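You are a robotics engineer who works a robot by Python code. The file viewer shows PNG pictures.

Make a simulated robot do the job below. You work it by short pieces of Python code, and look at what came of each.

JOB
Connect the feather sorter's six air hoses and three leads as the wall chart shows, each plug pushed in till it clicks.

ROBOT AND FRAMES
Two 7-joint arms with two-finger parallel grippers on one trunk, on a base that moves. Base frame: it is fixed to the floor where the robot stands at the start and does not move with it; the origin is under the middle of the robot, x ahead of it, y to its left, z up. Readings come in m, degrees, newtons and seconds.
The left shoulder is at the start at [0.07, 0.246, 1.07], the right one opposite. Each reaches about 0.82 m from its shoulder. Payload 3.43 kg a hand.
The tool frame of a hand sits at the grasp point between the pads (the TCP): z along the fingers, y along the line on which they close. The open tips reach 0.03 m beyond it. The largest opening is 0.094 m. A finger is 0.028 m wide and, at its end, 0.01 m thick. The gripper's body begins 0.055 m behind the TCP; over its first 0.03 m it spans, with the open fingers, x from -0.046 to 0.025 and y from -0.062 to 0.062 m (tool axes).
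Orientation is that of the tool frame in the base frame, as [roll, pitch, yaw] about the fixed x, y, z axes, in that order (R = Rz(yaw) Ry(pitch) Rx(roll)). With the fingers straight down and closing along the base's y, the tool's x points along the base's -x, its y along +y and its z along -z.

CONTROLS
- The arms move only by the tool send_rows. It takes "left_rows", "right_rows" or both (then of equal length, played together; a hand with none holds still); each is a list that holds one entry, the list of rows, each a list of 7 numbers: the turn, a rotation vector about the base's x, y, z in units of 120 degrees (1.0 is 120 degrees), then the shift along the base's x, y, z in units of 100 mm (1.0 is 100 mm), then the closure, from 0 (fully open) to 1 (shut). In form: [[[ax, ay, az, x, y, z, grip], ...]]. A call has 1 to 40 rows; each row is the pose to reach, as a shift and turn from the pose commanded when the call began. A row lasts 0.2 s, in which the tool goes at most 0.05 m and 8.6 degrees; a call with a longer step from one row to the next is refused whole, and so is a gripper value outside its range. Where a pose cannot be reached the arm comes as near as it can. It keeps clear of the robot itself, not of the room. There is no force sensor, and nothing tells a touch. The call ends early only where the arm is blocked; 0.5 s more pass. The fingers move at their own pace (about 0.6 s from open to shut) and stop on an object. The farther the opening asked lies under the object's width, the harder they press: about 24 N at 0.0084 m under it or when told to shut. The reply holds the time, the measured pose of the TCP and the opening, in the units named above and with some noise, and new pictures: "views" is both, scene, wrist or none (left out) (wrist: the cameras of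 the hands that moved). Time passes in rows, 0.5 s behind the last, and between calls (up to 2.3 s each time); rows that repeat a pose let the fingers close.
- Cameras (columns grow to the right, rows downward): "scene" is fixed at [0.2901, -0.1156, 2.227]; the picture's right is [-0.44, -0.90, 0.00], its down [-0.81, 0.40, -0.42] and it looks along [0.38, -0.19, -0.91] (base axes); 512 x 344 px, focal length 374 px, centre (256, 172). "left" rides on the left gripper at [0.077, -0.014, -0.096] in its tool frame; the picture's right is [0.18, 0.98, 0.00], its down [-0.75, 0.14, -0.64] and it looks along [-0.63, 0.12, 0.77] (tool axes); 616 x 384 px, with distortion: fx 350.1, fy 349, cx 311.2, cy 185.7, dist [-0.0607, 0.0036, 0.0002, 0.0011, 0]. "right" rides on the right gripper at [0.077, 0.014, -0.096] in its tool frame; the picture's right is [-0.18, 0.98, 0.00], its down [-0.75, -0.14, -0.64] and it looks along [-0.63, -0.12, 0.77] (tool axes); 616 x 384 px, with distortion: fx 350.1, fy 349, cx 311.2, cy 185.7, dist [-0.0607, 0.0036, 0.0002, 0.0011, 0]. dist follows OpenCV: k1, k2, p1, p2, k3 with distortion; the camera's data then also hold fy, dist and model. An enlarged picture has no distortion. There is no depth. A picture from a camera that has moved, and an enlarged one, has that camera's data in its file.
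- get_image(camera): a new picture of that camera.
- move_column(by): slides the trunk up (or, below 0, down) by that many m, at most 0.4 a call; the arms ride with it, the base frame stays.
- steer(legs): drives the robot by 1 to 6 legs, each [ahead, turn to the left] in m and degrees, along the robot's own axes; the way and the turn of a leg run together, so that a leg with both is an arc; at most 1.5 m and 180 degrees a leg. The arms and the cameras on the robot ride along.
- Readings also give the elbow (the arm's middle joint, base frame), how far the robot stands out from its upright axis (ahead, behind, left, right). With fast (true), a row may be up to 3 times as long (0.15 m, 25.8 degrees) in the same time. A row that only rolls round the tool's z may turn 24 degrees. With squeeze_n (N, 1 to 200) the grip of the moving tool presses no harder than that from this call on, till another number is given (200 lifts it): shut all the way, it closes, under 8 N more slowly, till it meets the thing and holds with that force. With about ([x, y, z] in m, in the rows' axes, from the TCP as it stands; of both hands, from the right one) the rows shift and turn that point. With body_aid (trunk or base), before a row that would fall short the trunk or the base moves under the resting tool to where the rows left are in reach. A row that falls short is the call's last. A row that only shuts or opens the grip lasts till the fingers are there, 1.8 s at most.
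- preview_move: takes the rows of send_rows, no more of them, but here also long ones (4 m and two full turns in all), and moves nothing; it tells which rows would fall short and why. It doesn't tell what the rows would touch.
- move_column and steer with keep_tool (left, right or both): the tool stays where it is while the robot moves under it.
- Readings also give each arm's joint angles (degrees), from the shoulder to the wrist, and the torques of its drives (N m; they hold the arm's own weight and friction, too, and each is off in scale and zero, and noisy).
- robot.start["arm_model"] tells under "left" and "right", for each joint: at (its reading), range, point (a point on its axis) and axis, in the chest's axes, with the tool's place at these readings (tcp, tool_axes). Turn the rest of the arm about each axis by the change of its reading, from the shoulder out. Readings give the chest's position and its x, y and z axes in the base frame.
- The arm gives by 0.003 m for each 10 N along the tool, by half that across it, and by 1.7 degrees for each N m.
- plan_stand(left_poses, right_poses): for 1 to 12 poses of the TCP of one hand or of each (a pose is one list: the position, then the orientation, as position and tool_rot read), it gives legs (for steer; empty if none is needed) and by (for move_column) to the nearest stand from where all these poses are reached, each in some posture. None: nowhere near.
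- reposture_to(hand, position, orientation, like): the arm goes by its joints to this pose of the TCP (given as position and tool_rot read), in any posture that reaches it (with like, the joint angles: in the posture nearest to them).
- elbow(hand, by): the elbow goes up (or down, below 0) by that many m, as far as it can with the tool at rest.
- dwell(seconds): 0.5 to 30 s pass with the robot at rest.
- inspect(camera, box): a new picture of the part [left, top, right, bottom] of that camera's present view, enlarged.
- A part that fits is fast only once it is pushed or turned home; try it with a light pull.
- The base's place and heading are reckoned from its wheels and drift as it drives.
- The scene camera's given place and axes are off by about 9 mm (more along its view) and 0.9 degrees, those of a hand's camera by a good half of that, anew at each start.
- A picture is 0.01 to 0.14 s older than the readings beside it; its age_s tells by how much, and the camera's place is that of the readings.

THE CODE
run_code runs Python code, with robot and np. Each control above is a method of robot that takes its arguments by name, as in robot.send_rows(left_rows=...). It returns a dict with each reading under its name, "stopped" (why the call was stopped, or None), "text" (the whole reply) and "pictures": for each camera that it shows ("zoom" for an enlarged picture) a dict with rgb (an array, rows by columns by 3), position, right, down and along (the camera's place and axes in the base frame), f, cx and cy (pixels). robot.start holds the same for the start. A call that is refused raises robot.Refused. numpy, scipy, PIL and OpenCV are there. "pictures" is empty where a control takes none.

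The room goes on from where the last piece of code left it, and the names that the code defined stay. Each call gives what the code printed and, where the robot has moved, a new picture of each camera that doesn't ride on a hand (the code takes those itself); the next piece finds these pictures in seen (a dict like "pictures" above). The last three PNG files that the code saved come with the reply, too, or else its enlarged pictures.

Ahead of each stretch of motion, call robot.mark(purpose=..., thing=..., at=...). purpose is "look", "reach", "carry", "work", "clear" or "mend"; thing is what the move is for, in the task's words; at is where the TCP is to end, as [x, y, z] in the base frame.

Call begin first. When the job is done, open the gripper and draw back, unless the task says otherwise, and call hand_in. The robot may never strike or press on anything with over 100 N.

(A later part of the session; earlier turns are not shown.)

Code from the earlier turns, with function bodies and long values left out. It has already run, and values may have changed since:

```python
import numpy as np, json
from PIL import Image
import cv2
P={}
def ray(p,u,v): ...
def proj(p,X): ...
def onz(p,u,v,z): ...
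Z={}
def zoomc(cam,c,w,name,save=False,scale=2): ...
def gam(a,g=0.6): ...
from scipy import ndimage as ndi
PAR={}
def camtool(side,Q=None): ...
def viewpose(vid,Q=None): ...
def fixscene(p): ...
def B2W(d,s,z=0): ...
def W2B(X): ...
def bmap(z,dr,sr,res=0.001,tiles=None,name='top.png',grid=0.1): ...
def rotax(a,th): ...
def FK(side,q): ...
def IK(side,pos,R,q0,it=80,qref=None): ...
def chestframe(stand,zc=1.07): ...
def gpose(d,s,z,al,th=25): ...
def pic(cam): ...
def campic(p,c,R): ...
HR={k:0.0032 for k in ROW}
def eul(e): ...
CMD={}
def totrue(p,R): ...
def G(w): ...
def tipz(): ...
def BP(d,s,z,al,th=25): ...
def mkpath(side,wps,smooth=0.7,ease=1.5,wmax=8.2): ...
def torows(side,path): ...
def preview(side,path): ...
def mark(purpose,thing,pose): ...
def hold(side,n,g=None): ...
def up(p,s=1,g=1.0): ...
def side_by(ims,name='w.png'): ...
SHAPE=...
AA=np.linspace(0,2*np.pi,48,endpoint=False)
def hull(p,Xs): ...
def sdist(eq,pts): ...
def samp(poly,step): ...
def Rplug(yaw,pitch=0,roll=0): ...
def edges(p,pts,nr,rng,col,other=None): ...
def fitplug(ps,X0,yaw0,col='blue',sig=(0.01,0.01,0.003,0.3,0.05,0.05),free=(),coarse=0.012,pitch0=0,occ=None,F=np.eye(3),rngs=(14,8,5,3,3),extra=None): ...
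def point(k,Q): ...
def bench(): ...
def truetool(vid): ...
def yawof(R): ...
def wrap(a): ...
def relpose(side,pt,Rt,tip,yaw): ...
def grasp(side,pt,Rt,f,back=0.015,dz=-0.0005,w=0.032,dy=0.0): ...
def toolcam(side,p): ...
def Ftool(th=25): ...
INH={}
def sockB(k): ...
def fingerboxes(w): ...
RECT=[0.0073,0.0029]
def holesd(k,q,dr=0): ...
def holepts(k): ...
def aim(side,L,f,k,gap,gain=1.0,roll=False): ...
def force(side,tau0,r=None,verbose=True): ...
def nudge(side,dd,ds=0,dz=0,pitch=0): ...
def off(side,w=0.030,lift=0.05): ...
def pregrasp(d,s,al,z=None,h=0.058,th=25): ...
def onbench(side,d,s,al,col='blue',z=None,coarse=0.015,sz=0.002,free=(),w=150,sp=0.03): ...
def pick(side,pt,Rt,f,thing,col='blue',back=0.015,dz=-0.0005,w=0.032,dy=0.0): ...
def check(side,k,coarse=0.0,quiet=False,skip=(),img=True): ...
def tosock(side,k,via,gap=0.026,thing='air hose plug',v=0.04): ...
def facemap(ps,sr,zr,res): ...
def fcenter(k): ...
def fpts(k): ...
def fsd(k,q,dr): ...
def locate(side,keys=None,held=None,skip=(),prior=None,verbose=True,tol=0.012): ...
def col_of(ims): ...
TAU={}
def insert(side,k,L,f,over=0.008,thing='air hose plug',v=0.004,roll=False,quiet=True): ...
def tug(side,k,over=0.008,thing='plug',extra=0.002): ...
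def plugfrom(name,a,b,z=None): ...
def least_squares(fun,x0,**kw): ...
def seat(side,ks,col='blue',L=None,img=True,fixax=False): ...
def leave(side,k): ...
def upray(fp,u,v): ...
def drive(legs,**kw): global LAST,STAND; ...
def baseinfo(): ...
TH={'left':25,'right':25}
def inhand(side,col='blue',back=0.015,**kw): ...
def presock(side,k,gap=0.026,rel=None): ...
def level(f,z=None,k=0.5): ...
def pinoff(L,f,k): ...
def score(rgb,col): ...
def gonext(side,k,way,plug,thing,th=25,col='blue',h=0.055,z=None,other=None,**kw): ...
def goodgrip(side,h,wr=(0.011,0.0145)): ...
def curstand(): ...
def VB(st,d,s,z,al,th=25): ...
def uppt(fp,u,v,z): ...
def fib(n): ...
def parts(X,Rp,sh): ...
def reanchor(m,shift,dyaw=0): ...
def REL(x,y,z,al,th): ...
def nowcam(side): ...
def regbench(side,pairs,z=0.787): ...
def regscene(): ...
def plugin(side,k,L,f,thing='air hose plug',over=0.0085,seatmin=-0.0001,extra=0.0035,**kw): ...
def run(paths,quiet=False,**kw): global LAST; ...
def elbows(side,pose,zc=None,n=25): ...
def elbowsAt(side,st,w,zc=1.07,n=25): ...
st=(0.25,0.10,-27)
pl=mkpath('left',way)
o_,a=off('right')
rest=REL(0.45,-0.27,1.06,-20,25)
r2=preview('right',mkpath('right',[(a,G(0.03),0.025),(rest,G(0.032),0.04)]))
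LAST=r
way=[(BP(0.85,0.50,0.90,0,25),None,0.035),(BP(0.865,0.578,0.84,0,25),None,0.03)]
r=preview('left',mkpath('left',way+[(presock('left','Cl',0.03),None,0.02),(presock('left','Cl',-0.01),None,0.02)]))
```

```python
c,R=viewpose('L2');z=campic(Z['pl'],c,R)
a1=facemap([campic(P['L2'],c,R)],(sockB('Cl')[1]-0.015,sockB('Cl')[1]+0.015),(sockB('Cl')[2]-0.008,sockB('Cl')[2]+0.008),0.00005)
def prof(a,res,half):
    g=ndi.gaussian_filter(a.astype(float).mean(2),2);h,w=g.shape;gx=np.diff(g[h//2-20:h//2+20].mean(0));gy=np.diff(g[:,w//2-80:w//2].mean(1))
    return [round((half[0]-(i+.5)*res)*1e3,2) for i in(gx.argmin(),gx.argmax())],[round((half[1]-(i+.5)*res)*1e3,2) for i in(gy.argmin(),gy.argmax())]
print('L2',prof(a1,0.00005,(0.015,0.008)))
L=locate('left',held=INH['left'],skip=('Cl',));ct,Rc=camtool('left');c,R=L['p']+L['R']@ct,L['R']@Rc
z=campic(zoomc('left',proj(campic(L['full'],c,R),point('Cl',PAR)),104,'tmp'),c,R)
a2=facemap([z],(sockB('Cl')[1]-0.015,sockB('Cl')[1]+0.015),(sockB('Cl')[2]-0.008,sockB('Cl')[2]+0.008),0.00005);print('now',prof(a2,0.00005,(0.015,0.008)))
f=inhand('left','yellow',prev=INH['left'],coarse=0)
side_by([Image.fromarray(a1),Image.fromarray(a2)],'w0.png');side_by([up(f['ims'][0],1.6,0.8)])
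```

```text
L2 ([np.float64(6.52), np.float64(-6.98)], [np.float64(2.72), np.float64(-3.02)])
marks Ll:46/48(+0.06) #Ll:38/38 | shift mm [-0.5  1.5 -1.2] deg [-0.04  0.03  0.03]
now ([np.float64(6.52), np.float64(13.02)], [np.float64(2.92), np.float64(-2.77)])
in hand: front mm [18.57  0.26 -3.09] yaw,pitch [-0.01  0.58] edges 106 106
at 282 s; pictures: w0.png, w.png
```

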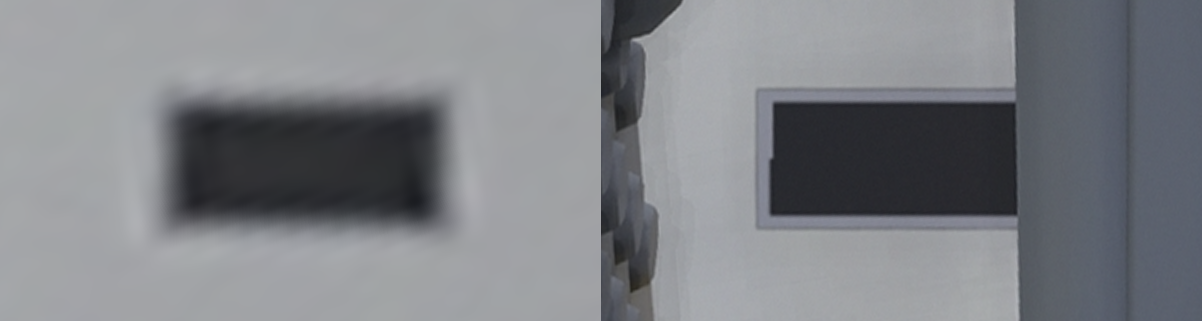

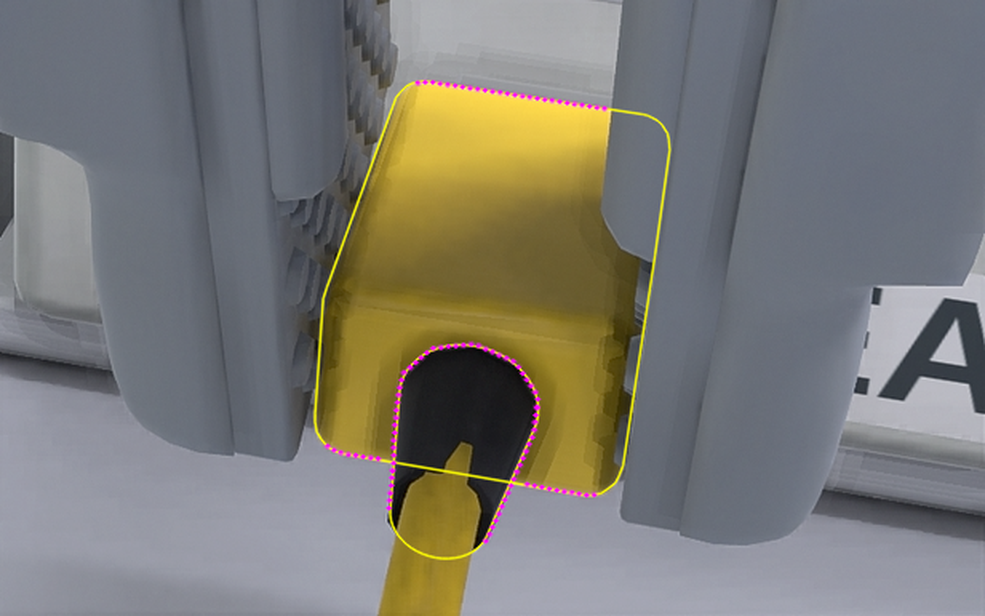

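```python
RECT[:]=[0.0066,0.00285];HR.update(Ll=0.00227,Lu=0.00227)
SHAPE['yellow'].update(h=0.00592,L=0.0262,f=0.0022)
Lc,f,o=check('left','Cl',img=False);print('roll',np.degrees(np.arcsin((Lc['R']@f['R'][:,1])[2])).round(2))
plugin('left','Cl',Lc,f,thing='yellow camera plug',roll=True,quiet=False,v=0.0035)
```

```text
in hand: front mm [17.36  0.17 -2.27] yaw,pitch [0.02 0.28] edges 105 105
marks Ll:45/48(-0.01) Cl:33/33(-0.00) #Ll:38/38 | shift mm [-0.7  1.6 -1.2] deg [-0.07  0.02  0.05]
front - socket mm [-34.18  -2.26   1.25]  pin tip [-22.18  -2.28   1.35] yaw,pitch [-0.1   0.49]
roll 0.19
left t 284.4 tip [0.932  0.5832 0.8307] 0.1 25.4 err mm [-9.1 -0.1  0.7] [ 0.6  0.7 -0.4] w 0.0169 q [122  49  29  73 -45 -47  14] elb [0.46 0.56 1.16] chest z 1.0713
push N (d,s,z) [12.9  1.2  2.1] res [ 0.53  1.27 -0.73 -0.39  0.21  0.07 -0.04]
in hand: front mm [17.05  0.16 -1.93] yaw,pitch [0.06 0.69] edges 106 106
marks Ll:46/48(-0.01) #Ll:89/89 #Cl:11/11 | shift mm [-0.4  1.7  0.6] deg [-0.01 -0.02  0.04]
front - socket mm [0.53 0.22 0.15] (axis-corrected depth) pin tip [12.49  0.21  0.17] yaw,pitch [-0.03  0.1 ]
tips from face mm 16.5
pull N 10.0 front - socket mm [0.41 0.08 0.09] (axis-corrected depth) pin tip [12.45  0.13  0.3 ] yaw,pitch [0.24 0.99]
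HOLDS
at 286 s; pictures: scene, w.png
```

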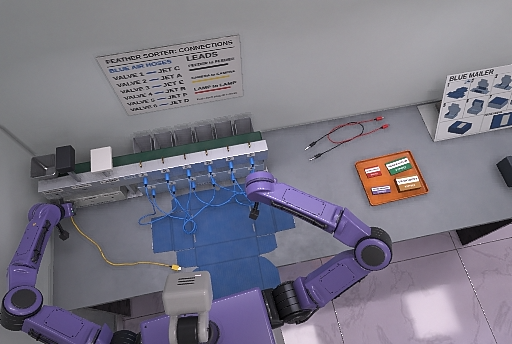

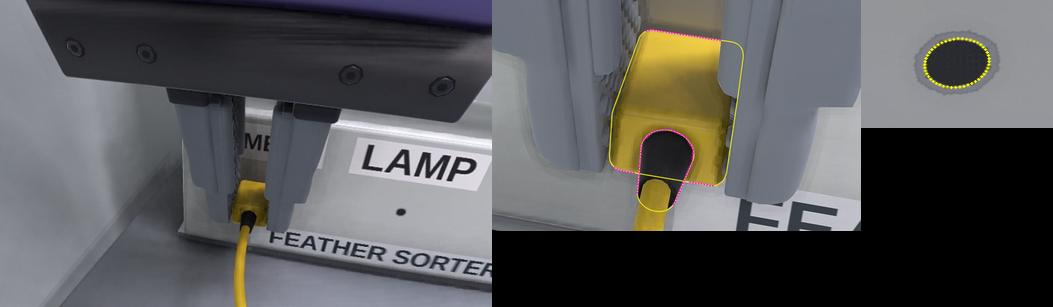

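```python
o_,a=off('left',w=0.034);trav=REL(0.49,0.20,1.05,40,25)
way=[(a,G(0.034),0.025),(BP(0.83,0.42,0.95,15,25),G(0.032),0.04),(trav,None,0.04)];r=preview('left',mkpath('left',way))
if 'every row is in reach' in r:
    mark('clear','plug in the lower CAMERA socket',a);run({'left':o_},quiet=True)
    mark('reach','black and red leads',BP(0.972,-0.43,0.787,105));run({'left':mkpath('left',way)})
    r=drive([[-0.125,-94.4],[0.54,0],[0.33,90]])
    side_by([up(pic('left')),up(pic('right'))])
```

```text
13 rows: every row is in reach
left t 289.5 tip [0.7799 0.3267 1.05  ] 44.4 25.0 err mm [-3.3 -2.8  0.7] [ 0.4  0.  -0.3] w 0.032 q [170  16  29 111 -26 -76 106] elb [0.36 0.4  1.34] chest z 1.0699
base [ 0.406 -0.585  1.072] heading 2.4 stands out [0.514, 0.272, 0.383, 0.553]
left [ 0.8885 -0.3658  1.0507] 42.3 25.0 [-5.1 -1.9  0.8]
right [ 0.8683 -0.8363  1.0607] -17.6 25.0 [0.5 0.6 0.9]
at 301 s; pictures: scene, w.png
```

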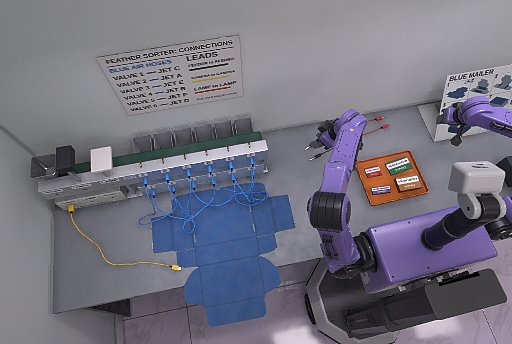

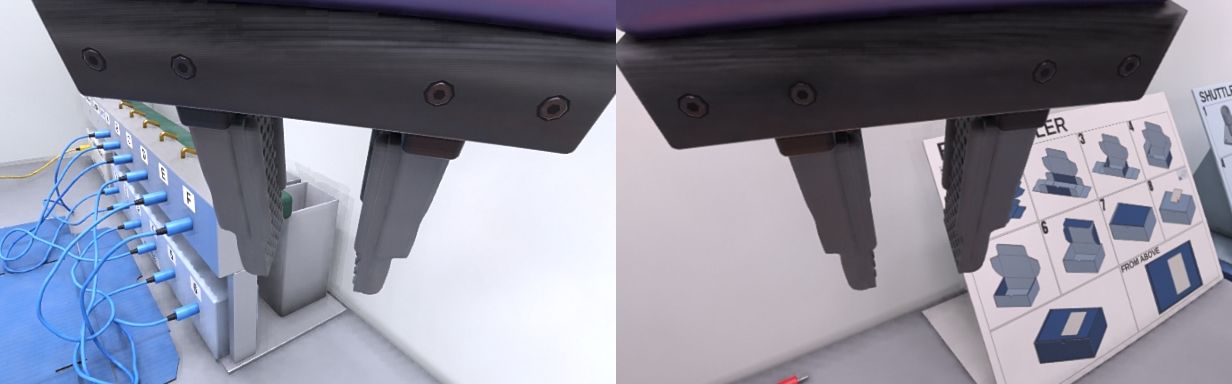

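```python
def regpts(obs):
    "obs: (side, upright pixel, bench point)"
    fps={s:nowcam(s) for s in {o[0] for o in obs}};m=np.mean([W2B(fp['position']) for fp in fps.values()],0);M=B2W(m[0],m[1],0.8)
    def res(x):
        dR=rotax([0,0,1],x[2]);out=[]
        for s,(u,v),b in obs:
            X=dR.T@(B2W(*b)-M-B2W(x[0],x[1]))+M;out.append(proj(fps[s],X)-[615-u,383-v])
        return np.concatenate(out)
    so=least_squares(res,np.zeros(3),x_scale=0.01,loss='soft_l1',f_scale=2);print('shift',so.x[:2],'turn',np.degrees(so.x[2]).round(2),'res px',so.fun.round(0));reanchor(m,tuple(so.x[:2]),np.degrees(so.x[2]))
regpts([('left',(191,226),sockB('F')),('left',(197,309),sockB('6')),('left',(165,198),sockB('E')),('left',(146,175),sockB('D')),('right',(922-616,313),(1.126,-0.939,0.782)),('right',(786-616,381),(1.097,-0.749,0.787))])
SHAPE['red'].update(r=0.007,L=0.026,r1=0.00395,r2=0.00264,pin=0.014);SHAPE['black'].update(r=0.007,L=0.026,r1=0.00395,r2=0.00264,pin=0.030,pr=0.004)
RN=(1.053,-0.762,-82);BN=(0.972,-0.43,105)
preview('right',mkpath('right',[(BP(0.98,-0.76,0.93,-62,25),None,0.04),(pregrasp(*RN),None,0.04),(BP(RN[0],RN[1],0.787,RN[2]),None,0.04)]))
preview('left',mkpath('left',[(BP(0.95,-0.43,0.93,85,25),None,0.04),(pregrasp(*BN),None,0.04),(BP(BN[0],BN[1],0.787,BN[2]),None,0.04)]))
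a_=zoomc('scene',(400,318),170,'tmp');side_by([Image.fromarray(gam(a_['rgb'],0.6))])
```

```text
shift [0.0178 0.0039] turn -0.48 res px [ 0.  1. -0.  0. -0.  1.  0. -0.  1.  1. -3. -1.]
base [ 0.424 -0.578  1.072] heading 1.9 stands out [0.514, 0.272, 0.383, 0.553]
12 rows: every row is in reach
11 rows: every row is in reach
at 301 s; pictures: scene, w.png
```

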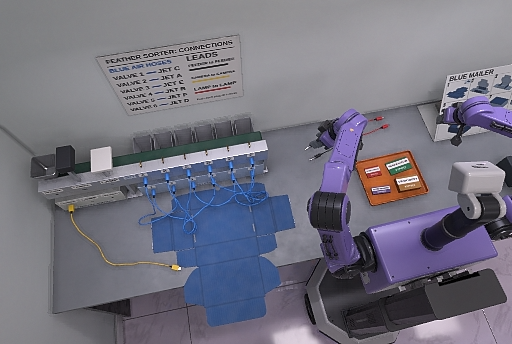

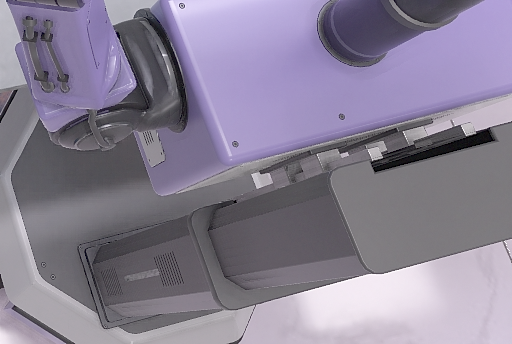

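```python
for uv in[(190,212),(220,308)]:
    print([ (W2B(onz(fixscene(a_),*uv,z))[:2]-np.array(curstand()[:2])).round(3) for z in(0.75,0.85)])
res=gonext('right',None,[(BP(0.98,-0.76,0.93,-62,25),G(0.032),0.04)],RN,'red lamp lead',col='red',free=('L',))
```

```text
[array([-0.057,  0.078]), array([-0.06,  0.11])]
[array([-0.167,  0.079]), array([-0.164,  0.111])]
12 rows: every row is in reach
right t 303.4 tip [ 1.0495 -0.737   0.8368] -82.0 25.0 err mm [-0.8  2.5  1.7] [-0.3 -0.1  0.4] w 0.0316 q [116   0  32  63 -30 -88 150] elb [ 0.7  -0.81  1.17] chest z 1.0693
plug centre [ 1.0498 -0.7617  0.7859] al -79.7 pitch -0.4 edges 211 211 {'r': 0.007, 'L': np.float64(0.02643265674473092), 'pin': 0.014, 'r1': 0.00395, 'r2': 0.00264, 'Lr': 0.01}
at 303 s; pictures: scene, w.png
```

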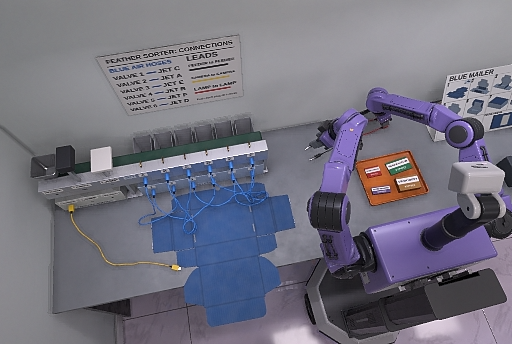

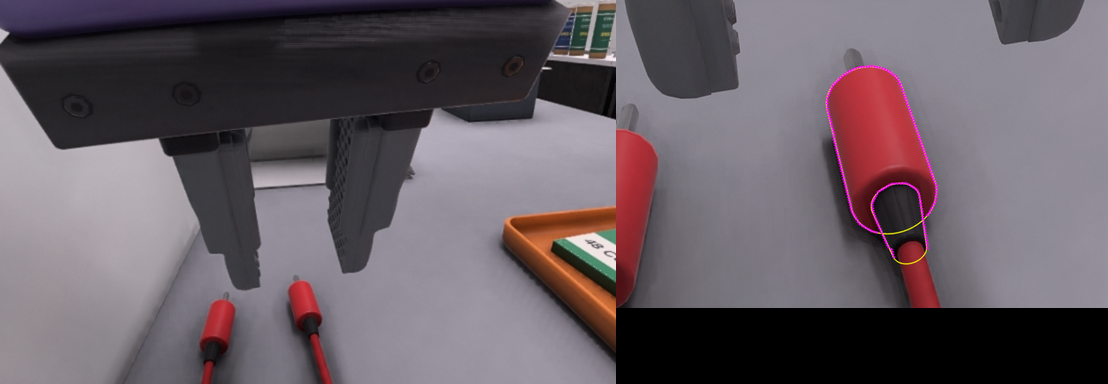

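```python
pt,Rt,f=res;SHAPE['red']['L']=0.0258;SHAPE['black']['L']=0.0258
h=pick('right',pt,Rt,level(f),'red lamp lead',col='red',back=0.018,dz=0.0008,w=0.028)
if goodgrip('right',h):
    g=BP(1.0,-0.68,1.14,-30,38);path=mkpath('right',[(BP(1.045,-0.745,0.84,-76,25),None,0.025),(BP(1.02,-0.69,1.0,-50,30),None,0.03),(g,None,0.018)],ease=2);r=preview('right',path)
    if 'every row is in reach' in r:
        mark('carry','red lamp lead',g);run({'right':path})
        Image.open('w.png').save('w0.png');a_=zoomc('scene',(350,130),130,'tmp');side_by([Image.fromarray(a_['rgb']).resize((900,605),Image.LANCZOS)])
```

```text
right t 305.4 tip [ 1.0486 -0.7569  0.7865] -79.8 25.0 err mm [-0.5  1.3  2.2] [-0.3 -0.1  0.4] w 0.013 q [112   2  30  65 -37 -80 148] elb [ 0.71 -0.82  1.15] chest z 1.0703
in hand: front mm [16.3  -0.09 -0.49] yaw,pitch [0.1  0.05] edges 85 85
18 rows: every row is in reach
right t 309.6 tip [ 1.   -0.68  1.14] -30.0 38.0 err mm [ 0.2  2.2 -0.2] [-0.1 -0.2  0.6] w 0.013 q [151  14  53  86 -40 -97 115] elb [ 0.59 -0.87  1.31] chest z 1.0698
at 310 s; pictures: scene, w0.png, w.png
```

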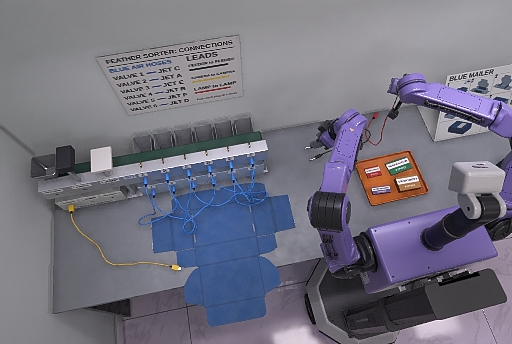

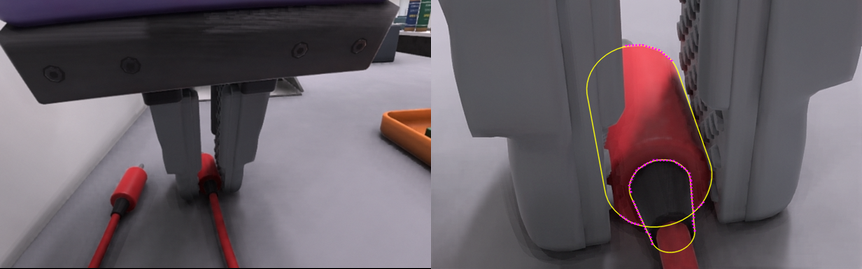

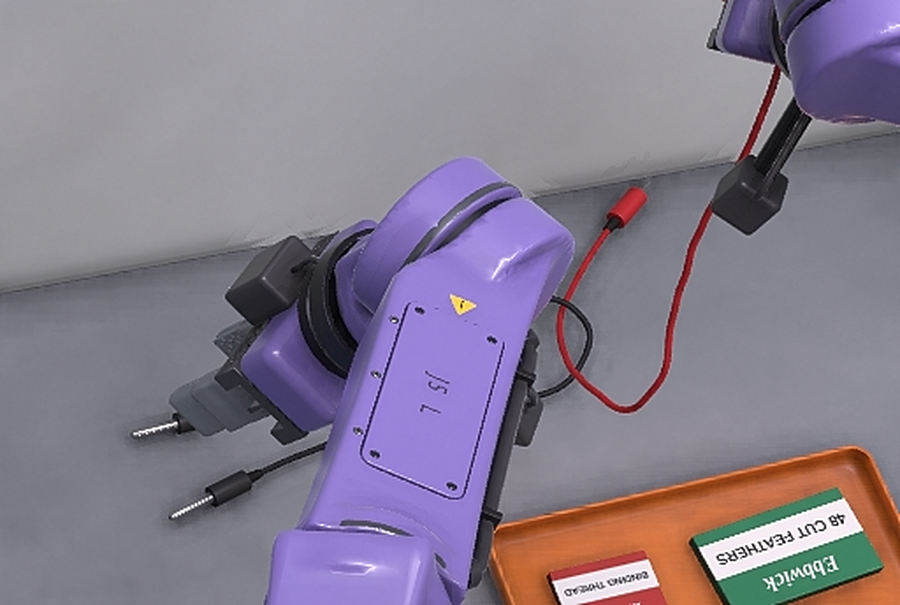

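```python
hi=REL(0.43,-0.26,1.46,0,60)
path=mkpath('right',[(BP(1.0,-0.68,1.39,-5,56),None,0.028),(hi,None,0.018)],ease=3);r=preview('right',path)
if 'every row is in reach' in r:
    mark('carry','red lamp lead',hi);run({'right':path})
    res=gonext('left',None,[(BP(0.95,-0.43,0.93,85,25),G(0.032),0.04)],BN,'black feeder lead',col='black',free=('L',))
```

```text
24 rows: every row is in reach
right t 315.2 tip [ 0.863  -0.8228  1.46  ] 1.9 60.0 err mm [ 0.   0.1 -0.2] [-0.  -0.1  0.4] w 0.013 q [ 159   43   93   77  -42 -124   78] elb [ 0.52 -1.    1.29] chest z 1.0712
12 rows: every row is in reach
left t 318.1 tip [ 0.9785 -0.4544  0.8368] 105.0 25.0 err mm [-3.6 -0.1 -0.1] [0.1 0.5 0.2] w 0.032 q [123 -19  16  65   3 -89 164] elb [ 0.65 -0.43  1.19] chest z 1.0694
plug centre [ 0.9728 -0.4276  0.7893] al 103.8 pitch -1.8 edges 144 129 {'r': 0.007, 'L': np.float64(0.028846301294700373), 'pin': 0.03, 'r1': 0.00395, 'r2': 0.00264, 'Lr': 0.01, 'pr': 0.004}
at 319 s; pictures: scene, w.png
```

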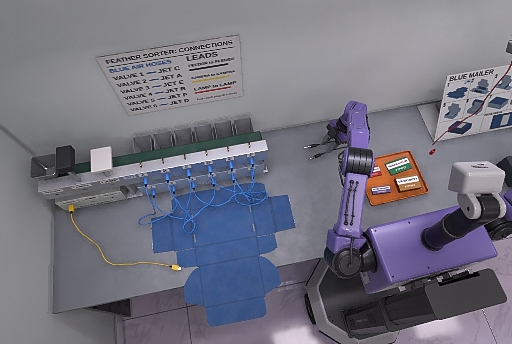

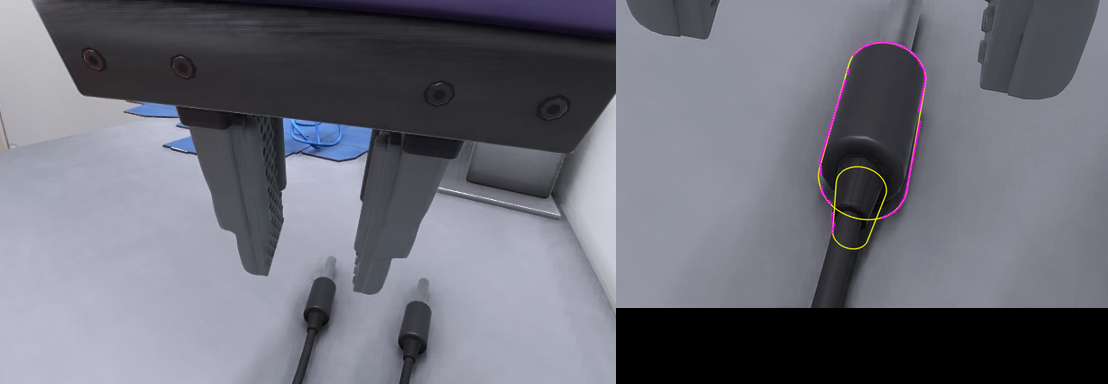

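```python
pt,Rt,f=res;ct,Rc=camtool('left');c,R=pt+Rt@ct,Rt@Rc;full=campic(pic('left'),c,R)
z=campic(zoomc('left',proj(full,f['X']-f['R'][:,0]*0.006),150,'tmp'),c,R)
def fitblack(z,X0,yaw,sz=0.0007,**kw):
    f=None
    for it in range(2):
        X=X0 if f is None else f['X'];Rp=Rplug(yaw if f is None else f['yaw'])
        rear=np.vstack([X-Rp[:,0]*x+Rp[:,1]*y+Rp[:,2]*zz for x in(0.021,0.05) for y in(-0.012,0.012) for zz in(-0.009,-0.001)]);hr=hull(z,rear)[1]
        f=fitplug([z],X0,yaw,'black',sig=(0.01,0.01,sz,0.2,0.008,0.01),coarse=0,occ=lambda p,pts:sdist(hr,pts)<0,rngs=(20,12,6,3,3),**kw)
    return f
X0=f['X'].copy();o_,d_=ray(z,*proj(z,X0));X0=o_+d_*(bench()+0.007-o_[2])/d_[2]
fb=fitblack(z,X0,f['yaw'],sz=0.002);print(W2B(fb['X']-fb['R'][:,0]*0.0129),np.degrees(fb['yaw']-PAR['phi'][0]),fb['n'],fb['inl'])
im=fb['ims'][0]['rgb'].copy()
for l in(0.028,0.030,0.032):
    q=proj(z,fb['X']+fb['R'][:,0]*l);cv2.circle(im,(int(q[0]),int(q[1])),2,(255,0,0),-1)
side_by([up(z,1,0.5),up(dict(rgb=im),1,0.5)])
```

```text
[ 0.973  -0.4283  0.7895] 104.2442955997894 86 82
at 321 s; pictures: w.png
```

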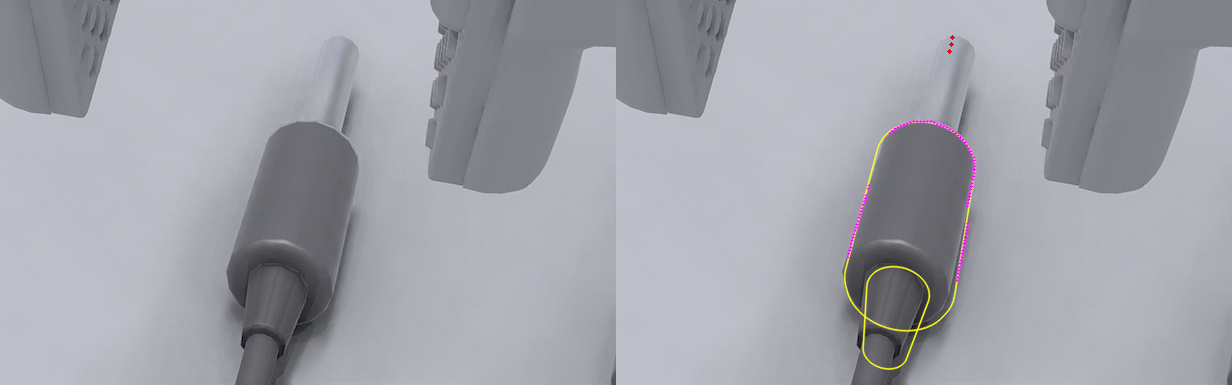

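```python
def pinpts(X,Rp,sh):
    a,l,u=Rp.T;cir=np.cos(AA)[:,None]*l+np.sin(AA)[:,None]*u;r=sh['rp'];Lp=sh['pin']
    return np.vstack([X+a*x+cir*q for x,q in[(0,r),(Lp-sh['tl'],r),(Lp,r*sh['tr'])]])
SHAPE['black'].update(rp=0.00317,tl=0.003,tr=0.6)
def fitgen(p,X0,yaw0,pitch0,sig,F=np.eye(3),occ=None,rngs=(10,6,4,3,3),col='black',free=(),extra=None):
    "outline fit by plain contrast, for the black plug: body, sleeve and pin"
    sh=dict(SHAPE[col]);x=np.zeros(5+len(free));sg=np.r_[sig,[0.002]*len(free)]
    def mod(x):
        s=dict(sh)
        for i,k in enumerate(free): s[k]=sh[k]+x[5+i]
        return X0+F@x[:3],F@Rplug(yaw0+x[3],pitch0+x[4]),s
    def pa(x): X,Rp,s=mod(x);return list(parts(X,Rp,s))+[pinpts(X,Rp,s)]
    lg=cv2.GaussianBlur(np.log(p['rgb'].astype(np.float32).mean(2)+12),(0,0),0.8);h,w=lg.shape
    for rng in rngs:
        H=[hull(p,q) for q in pa(x)];X,Rp,s=mod(x);E=[]
        hose=hull(p,np.vstack([X-Rp[:,0]*(s['L']+s['Lr']+l_)+(np.cos(AA)[:,None]*Rp[:,1]+np.sin(AA)[:,None]*Rp[:,2])*q_ for l_,q_ in((0,0.0022),(0.012,0.004))]))[1]
        for j in range(3):
            pts,nr=samp(H[j][0],4);keep=sdist(hose,pts)>1
            if j==0: keep&=sdist(H[1][1],pts)>4
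            if j==2: keep&=sdist(H[0][1],pts)>4
            if occ is not None: keep&=~occ(p,pts)
            pts,nr=pts[keep],nr[keep]
            if not len(pts): E.append(pts);continue
            t=np.arange(-rng-3,rng+3.01,0.5);q=pts[:,None]+t[None,:,None]*nr[:,None];g=cv2.remap(lg,q[...,0].astype(np.float32),q[...,1].astype(np.float32),cv2.INTER_LINEAR,borderMode=cv2.BORDER_REPLICATE)
            gr=g[:,4:]-g[:,:-4];tt=t[2:-2]
            rid=np.abs(g[:,4:]+g[:,:-4]-2*g[:,2:-2])
            gr=np.abs(gr) if j else np.maximum(gr,0.5*np.abs(gr));val=gr*np.exp(-0.5*(tt/rng)**2);i=val[:,4:-4].argmax(1)+4;e=[]
            for a,k in enumerate(i):
                if gr[a,k]<0.05: continue
                wv=np.clip(gr[a,k-3:k+4]-0.5*gr[a,k],0,None);q_=pts[a]+nr[a]*(wv@tt[k-3:k+4]/wv.sum())
                if 3<q_[0]<w-4 and 3<q_[1]<h-4: e.append(q_)
            E.append(np.array(e))
        ne=sum(map(len,E))
        def res(x):
            P_=pa(x);return np.concatenate([sdist(hull(p,P_[j])[1],e)/1.5 for j,e in enumerate(E) if len(e)]+[x/sg]+([extra(*mod(x))] if extra else []))
        def rho(z):
            r=np.empty((3,len(z)));t=1+z;r[0]=np.log(t);r[1]=1/t;r[2]=-1/t**2;r[0,ne:]=z[ne:];r[1,ne:]=1;r[2,ne:]=0;return r
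        so=least_squares(res,x,x_scale=sg,loss=rho,f_scale=max(rng/5,0.7));x=so.x
    X,Rp,s=mod(x);im=p['rgb'].copy()
    for q in pa(x): cv2.polylines(im,[np.round(hull(p,q)[0]*16).astype(np.int32)],True,(160,160,0),1,cv2.LINE_AA,4)
    for e in E:
        for q in e: cv2.circle(im,(int(q[0]*16),int(q[1]*16)),14,(255,0,255),-1,cv2.LINE_AA,4)
    return dict(X=X,R=Rp,sh=s,x=x,n=ne,inl=int((np.abs(so.fun[:ne])<1).sum()),ims=[dict(p,rgb=im)],yaw=yaw0+x[3],pitch=pitch0+x[4])
best=None
for p0 in(0,-3.5,-7):
    X0=fb['X'].copy();o_,d_=ray(z,*proj(z,X0));X0=o_+d_*(bench()+0.007-o_[2])/d_[2]
    g=fitgen(z,X0,fb['yaw'],np.radians(p0),(0.005,0.005,0.003,0.1,0.1),free=('pin',));print(p0,W2B(g['X']),np.degrees([g['yaw']-PAR['phi'][0],g['pitch']]),g['sh']['pin'],g['n'],g['inl'])
    if best is None or g['inl']>best['inl']: best=g
side_by([up(best['ims'][0],1.6,0.5)])
```

```text
0 [ 0.9683 -0.41    0.7851] [102.1181   2.5062] 0.02887376792432426 209 187
-3.5 [ 0.9684 -0.4103  0.7854] [102.1507   2.3936] 0.028919179832150317 210 184
-7 [ 0.9699 -0.4151  0.7883] [103.5914  -7.6787] 0.032442708206586277 182 127
at 321 s; pictures: w.png
```

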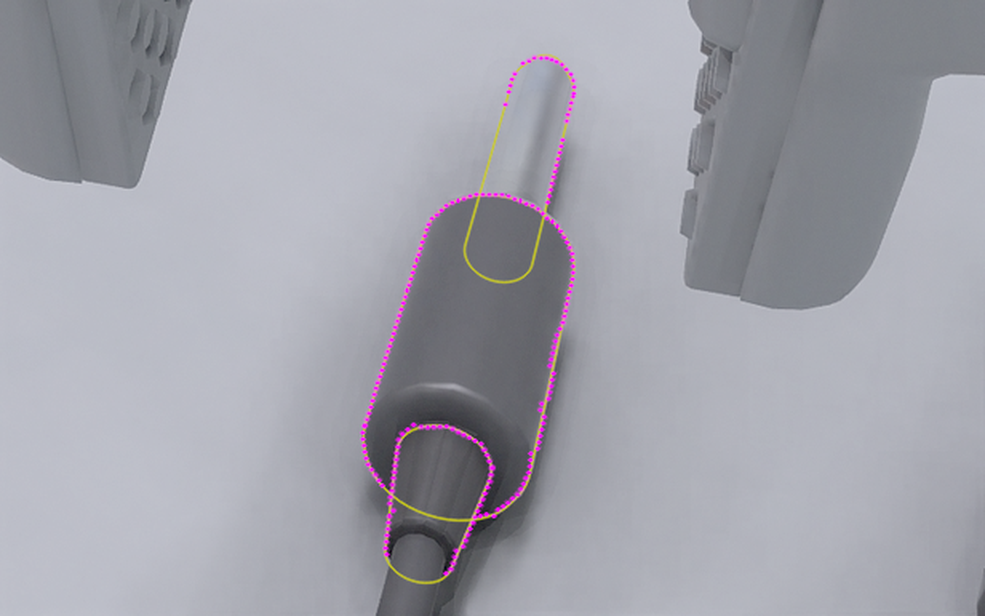

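```python
g=fitgen(z,best['X'],best['yaw'],0,(0.005,0.005,0.003,0.1,0.01),free=('pin',),rngs=(5,4,3,3));print(W2B(g['X']),np.degrees([g['yaw']-PAR['phi'][0],g['pitch']]),g['sh']['pin'],g['n'],g['inl'])
_inh2=inhand
def inhand(side,col='blue',back=0.015,prev=None,quiet=False,**kw):
    if col!='black': return _inh2(side,col,back,prev=prev,quiet=quiet,**kw)
    F=Ftool(TH[side]);tipc=np.array([0,0,tipz()]);X0=(tipc+F[:,0]*back+F[:,2]*-0.0004 if prev is None else prev['X'])*[1,0,1]
    p=toolcam(side,pic(side));z=toolcam(side,zoomc(side,proj(p,X0-F[:,0]*0.007),180,'ih'));hw=LAST[side+'_grip_width']/2;boxes=[]
    for sy in(-1,1):
        boxes.append(np.array([[x,sy*y,zz] for x in(-0.0145,0.0145) for y in(hw-0.001,hw+0.02) for zz in(-0.03,tipz()+0.0003)]))
        boxes.append(np.array([[x,sy*y,zz] for x in(-0.0155,0.0155) for y in(hw-0.0023,hw+0.02) for zz in(-0.03,0.0105)]))
    hs=[hull(z,b)[1] for b in boxes];occ=lambda p,pts:np.any([sdist(h,pts)<0 for h in hs],0);bst=None
    for dx in((0,) if prev is not None else(-0.0012,0,0.0012)):
        f=fitgen(z,X0+F[:,0]*dx,0,0 if prev is None else prev['pitch'],(0.0015,0.0003,0.001,0.004,0.03),F=F,occ=occ,rngs=(8,6,4,3,3))
        if bst is None or f['inl']>bst['inl']: bst=f
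    f=bst;f['rel']=F.T@(f['X']-tipc);f['col']=col;INH[side]=f
    if not quiet: print('in hand: front mm',(f['rel']*1e3).round(2),'yaw,pitch',np.degrees([f['yaw'],f['pitch']]).round(2),'edges',f['n'],f['inl'])
    return f
SHAPE['black']['pin']=float(g['sh']['pin'])
h=pick('left',pt,Rt,level(g),'black feeder lead',col='black',back=0.0175,dz=0.0005,w=0.030)
side_by([up(h['ims'][0],1.6,0.55)])
```

```text
[ 0.9687 -0.4113  0.786 ] [102.3075   1.1994] 0.02983301686219433 211 174
left t 323.5 tip [ 0.9741 -0.4281  0.7866] 102.2 25.0 err mm [-5.7  0.   1.5] [0.3 0.4 0.3] w 0.0124 q [120 -17  14  70  -5 -78 160] elb [ 0.67 -0.42  1.18] chest z 1.071
in hand: front mm [16.87 -0.02 -0.93] yaw,pitch [-0.45 -0.09] edges 85 78
at 325 s; pictures: scene, w.png
```

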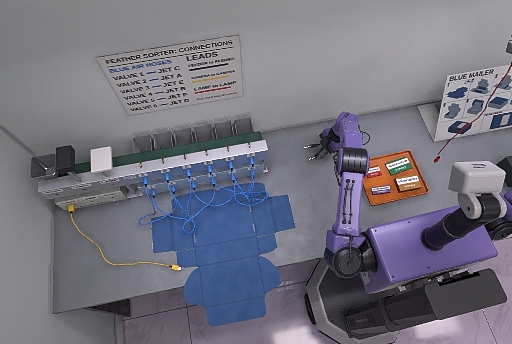

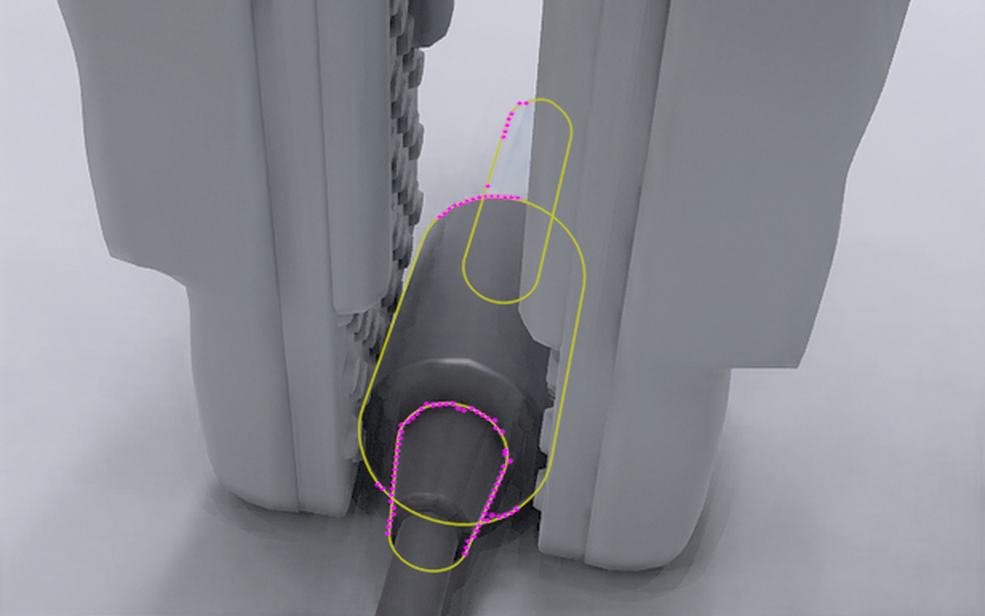

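```python
hi=REL(0.42,0.25,1.46,0,60)
path=mkpath('left',[(BP(0.978,-0.44,0.84,98,25),None,0.025),(BP(1.0,-0.45,1.1,50,38),None,0.04),(BP(1.01,-0.43,1.39,8,56),None,0.03),(hi,None,0.018)],ease=3);r=preview('left',path)
if 'every row is in reach' in r:
    mark('carry','black feeder lead',hi);run({'left':path})
    a_=zoomc('scene',(360,150),200,'tmp');side_by([Image.fromarray(a_['rgb'])])
```

```text
34 rows: every row is in reach
left t 335.2 tip [ 0.8355 -0.3133  1.46  ] 1.9 60.0 err mm [-4.6 -0.9  0. ] [ 0.1 -0.3  0.3] w 0.0122 q [ 158   42   96   78  -40 -129   83] elb [ 0.48 -0.17  1.29] chest z 1.0707
at 336 s; pictures: scene, w.png
```

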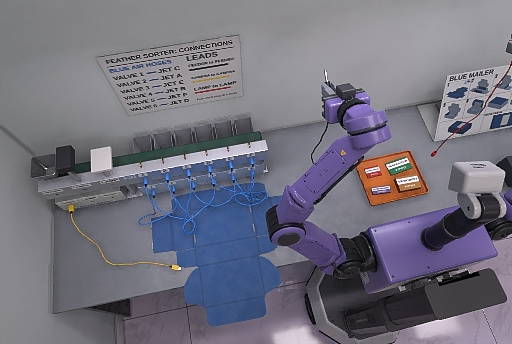

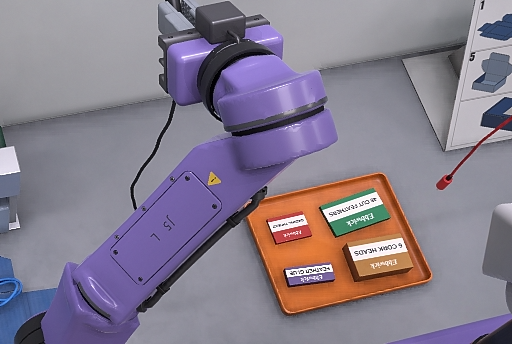

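```python
mark('carry','black and red leads to the sorter',BP(0.60,0.47,1.46,25,60))
r=drive([[-0.305,88.1],[0.70,0],[0.18,-65]])
```

```text
base [0.286 0.072 1.071] heading 27.2 stands out [0.44, 0.272, 0.489, 0.489]
left [0.5458 0.4867 1.4591] 27.1 60.0 [-2.8 -2.5  0.2]
right [0.7881 0.0377 1.4591] 27.2 60.0 [-2.   0.8  1.2]
at 347 s; pictures: scene
```

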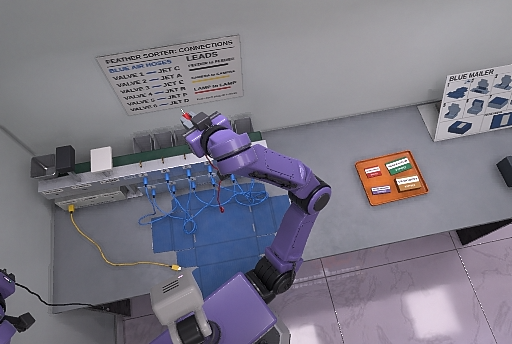

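```python
h=INH['right'];p_,R_=totrue(*CMD['right'][:2]);X=p_+R_@h['X'];Rp=R_@h['R'];z=fixscene(zoomc('scene',(188,117),86,'tmp'));im=z['rgb'].copy()
for l in(0,0.014):
    q=proj(z,X+Rp[:,0]*l);cv2.circle(im,(int(q[0]),int(q[1])),2,(0,255,0),-1);print(q)
zc_=fixscene(zoomc('scene',(225,305),120,'tmp'));side_by([Image.fromarray(im),Image.fromarray(gam(zc_['rgb'],0.8))])
```

```text
[225.1044 212.0861]
[204.7912 181.5675]
at 350 s; pictures: w.png
```

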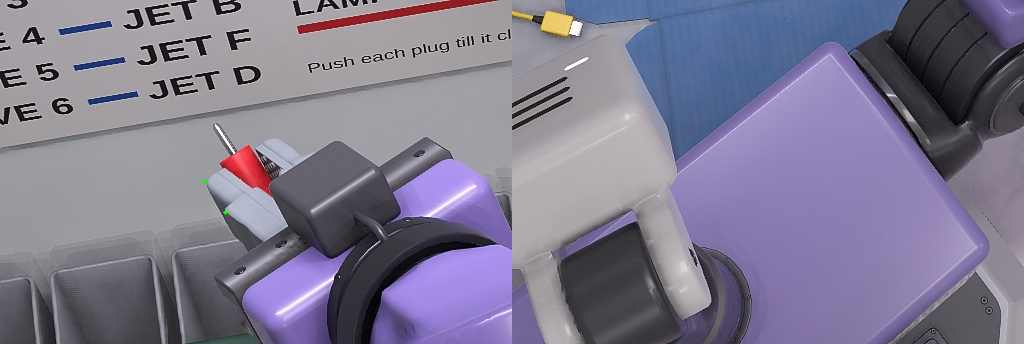

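```python
Xt=X+Rp[:,0]*0.014;sh=W2B(onz(z,216,124,Xt[2])-Xt);e=W2B(onz(zc_,165,162,1.13)-onz(zc_,316,42,1.13));hd=np.degrees(np.arctan2(e[1],e[0]))-90;print(sh,hd)
reanchor(W2B(Xt)[:2],tuple(sh[:2]),np.clip(hd-curstand()[2],-2,2))
st=curstand()
for dd in(0,0.05):
    S=(st[0]+dd*np.cos(np.radians(st[2])),st[1]+dd*np.sin(np.radians(st[2])),st[2]);print(S)
    for side,k,th in[('right','Lu',25),('left','Fl',25),('left','Ll',25),('left','Fu',25),('left','Cu',25)]:
        d,s,zz=sockB(k);c,A=chestframe(S);sh_=c+A@np.array([0.07,0.246*(1 if side=='left' else -1),0]);p_,R_=gpose(d-0.012,s,zz,0,th)
        print(k,round(np.linalg.norm(p_-0.19*R_[:,2]-sh_),3),end='; ')
    print()
S=st
for w in[(0.68,0.50,1.33,0,47),(0.72,0.50,1.2,0,35),(0.78,0.46,1.07,0,27),(0.85,0.42,0.9,0,25)]: print(w,elbowsAt('left',S,w))
bmap(0.787,(0.55,0.96),(-0.25,0.68),0.0009,grid=0.05)
```

```text
[ 0.0258 -0.0075  0.    ] 26.744627494716312
base [0.312 0.069 1.071] heading 26.7 stands out [0.44, 0.272, 0.489, 0.489]
(np.float64(0.31170508319857143), np.float64(0.06872085113593585), np.float64(26.74462749471631))
Lu 0.616; Fl 0.581; Ll 0.601; Fu 0.633; Cu 0.598; 
(np.float64(0.3563561404122609), np.float64(0.09122158645058352), np.float64(26.74462749471631))
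Lu 0.572; Fl 0.534; Ll 0.552; Fu 0.583; Cu 0.55; 
(0.68, 0.5, 1.33, 0, 47) (array([0.24, 0.5 , 1.3 ]), array([170.,  41.,  49.,  80., -18., -86.,  29.]), array([0.32, 0.56, 1.22]), array([ 129.,   47.,  110.,   80.,  -41., -117.,   56.]))
(0.72, 0.5, 1.2, 0, 35) (array([0.26, 0.47, 1.32]), array([170.,  30.,  29.,  89., -10., -72.,  18.]), array([0.34, 0.58, 1.18]), array([ 119.,   49.,  104.,   89.,  -44., -112.,   55.]))
(0.78, 0.46, 1.07, 0, 27) (array([0.35, 0.46, 1.31]), array([155.,  21.,  31.,  91., -16., -60.,  20.]), array([0.38, 0.57, 1.16]), array([ 111.,   41.,   95.,   91.,  -54., -100.,   56.]))
(0.85, 0.42, 0.9, 0, 25) (array([0.46, 0.45, 1.24]), array([131.,  10.,  34.,  84., -32., -42.,  26.]), array([0.45, 0.54, 1.11]), array([ 99.,  29.,  83.,  84., -72., -78.,  52.]))
at 354 s; pictures: top.png
```

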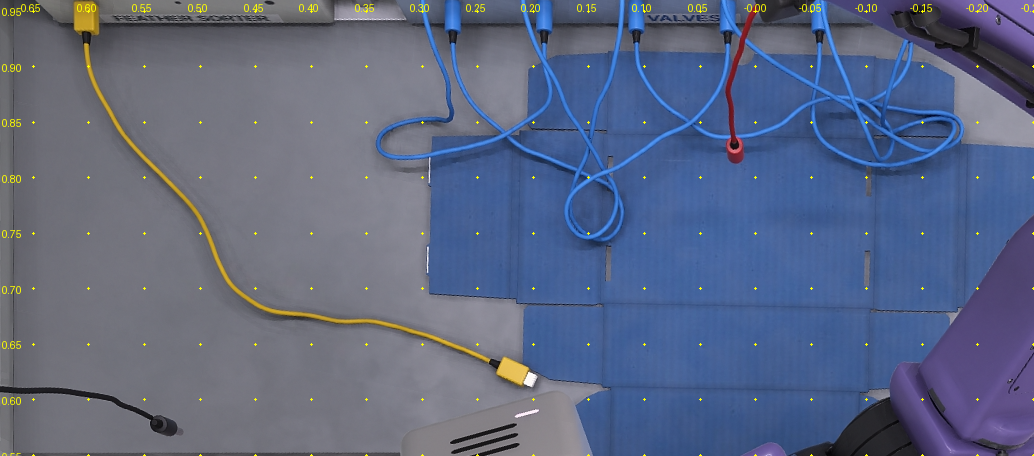

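```python
way=[(BP(0.675,0.39,1.39,10,52),None,0.025),(BP(0.675,0.39,1.32,8,47),None,0.02),(BP(0.69,0.48,1.21,5,38),None,0.028),(BP(0.77,0.49,1.10,0,29),None,0.03),(BP(0.83,0.45,0.95,0,25),None,0.03),(BP(0.845,0.425,0.85,0,25),None,0.03)]
r=preview('left',mkpath('left',way+[(presock('left','Fl',0.05),None,0.02),(presock('left','Fl',-0.01),None,0.02)]))
def tosock(side,k,via,gap=0.026,thing='air hose plug',v=0.04,lead=0.02):
    pre=presock(side,k,gap);pre0=presock(side,k,gap+lead);mark('carry',f'{thing} to socket {k}',pre)
    path=mkpath(side,via+[(pre0,None,v),(pre,None,0.012)]);path+=[path[-1]];r=preview(side,path)
    if 'every row is in reach' not in r: raise RuntimeError('out of reach')
    run({side:path});return check(side,k,coarse=0.002)
if 'every row is in reach' in r:
    Lc,f,o=tosock('left','Fl',way,gap=0.052,thing='black feeder plug',v=0.025,lead=0.015)
```

```text
35 rows: every row is in reach
33 rows: every row is in reach
left t 361.0 tip [0.8697 0.421  0.8309] 0.0 25.0 err mm [-3.9 -4.2  0.3] [ 0.1 -0.   0.1] w 0.0125 q [ 90  26  83  79 -81 -72  49] elb [0.34 0.52 1.06] chest z 1.0689
in hand: front mm [16.96  0.11 -0.95] yaw,pitch [-0.11 -0.32] edges 80 74
marks Fl:33/33(+0.02) Ll:47/48(-0.01) | shift mm [-0.2 -0.4 -0.9] deg [-0.03  0.01  0.  ]
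front - socket mm [-56.34  -5.53   0.07]  pin tip [-26.51  -5.51  -0.11] yaw,pitch [ 0.02 -0.33]
at 361 s; pictures: scene, w.png
```

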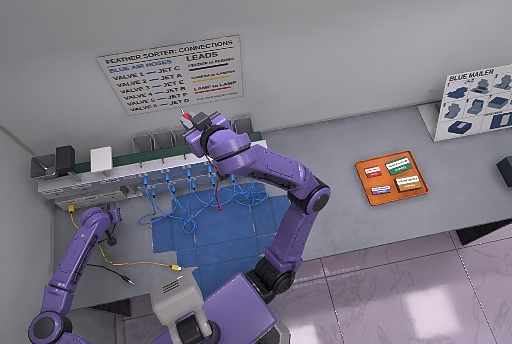

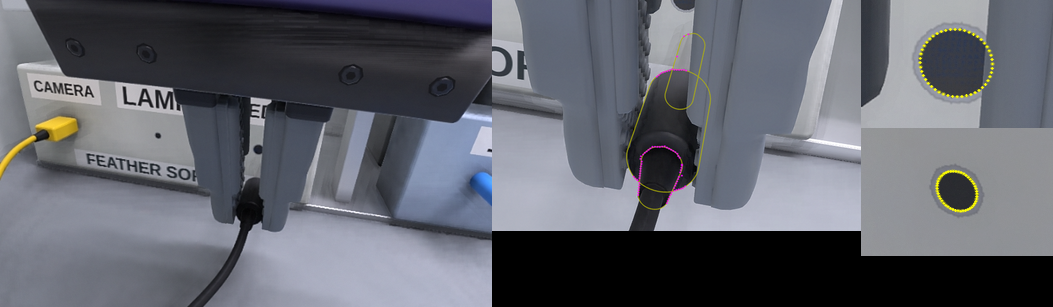

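```python
TAU['left']=np.array(LAST['left_joint torques']);mark('work','black feeder plug into the lower FEEDER socket',aim('left',Lc,f,'Fl',0))
a=aim('left',Lc,f,'Fl',0.036);b=aim('left',Lc,f,'Fl',0.016)
run({'left':mkpath('left',[(a,None,0.008),(b,None,0.004)],smooth=0.3)});force('left',TAU['left'])
Lc2,f2,o2=check('left','Fl',skip=('Fl',))
```

```text
left t 363.4 tip [0.91   0.4265 0.8307] -0.0 25.3 err mm [-2.5 -2.9 -0.1] [-0.   0.2 -0.1] w 0.0125 q [ 89  18  84  64 -77 -71  41] elb [0.37 0.49 1.06] chest z 1.0689
push N (d,s,z) [4.1 2.1 1.4] res [ 1.46 -0.23 -1.02  0.64 -0.05  0.02  0.16]
in hand: front mm [17.11  0.05 -1.12] yaw,pitch [-0.25 -0.43] edges 84 76
marks Ll:45/48(-0.01) #Ll:39/39 #Cl:45/45 | shift mm [-1.8 -0.   0. ] deg [ 0.01 -0.03  0.  ]
front - socket mm [-15.21   0.11  -0.09] (axis-corrected depth) pin tip [14.92 -0.03 -0.27] yaw,pitch [-0.26 -0.35]
at 363 s; pictures: scene, w.png
```

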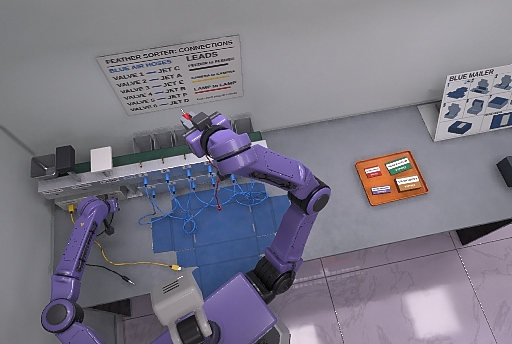

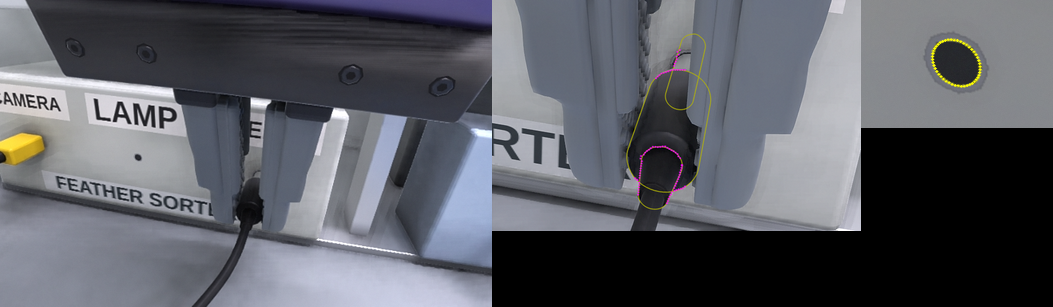

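```python
def finish(side,k,togo,over=0.0085,thing='plug'):
    run({side:mkpath(side,[(nudge(side,togo-0.003),None,0.004),(nudge(side,togo+over,pitch=0.1*over*1e3),None,0.004)],smooth=0.3)});force(side,TAU[side])
    L,f,o=check(side,k,skip=(k,));print('tips from face mm',round(-W2B(L['p']+L['R'][:,2]*tipz()-point(k,PAR))[0]*1e3,1))
    if o[0]>-0.0001: return tug(side,k,over=over,thing=thing,extra=0.003)
    print('NOT HOME');return False
finish('left','Fl',0.0152,thing='black feeder plug')
bmap(0.787,(0.55,0.96),(0.05,0.68),0.0007,grid=0.05)
```

```text
left t 365.5 tip [0.9337 0.4265 0.8307] -0.0 26.2 err mm [-11.   -3.    0.1] [0.2 1.  0. ] w 0.0125 q [ 86  13  88  56 -79 -72  38] elb [0.38 0.47 1.06] chest z 1.0742
push N (d,s,z) [21.2  3.2  3.1] res [ 1.85 -0.34 -1.47  0.75 -0.05  0.02  0.1 ]
in hand: front mm [17.07  0.15 -1.23] yaw,pitch [-0.18 -0.64] edges 74 68
marks Ll:46/48(-0.01) #Ll:75/75 | shift mm [-1.4 -0.6 -1.6] deg [ 0.05 -0.11  0.04]
front - socket mm [ 0.11  0.36 -0.3 ] (axis-corrected depth) pin tip [30.56  0.31 -0.48] yaw,pitch [-0.1  -0.34]
tips from face mm 16.4
pull N 5.4 front - socket mm [-0.26  0.3  -0.57] (axis-corrected depth) pin tip [30.6   0.15 -0.33] yaw,pitch [-0.28  0.46]
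HOLDS
at 367 s; pictures: scene, w.png, top.png
```

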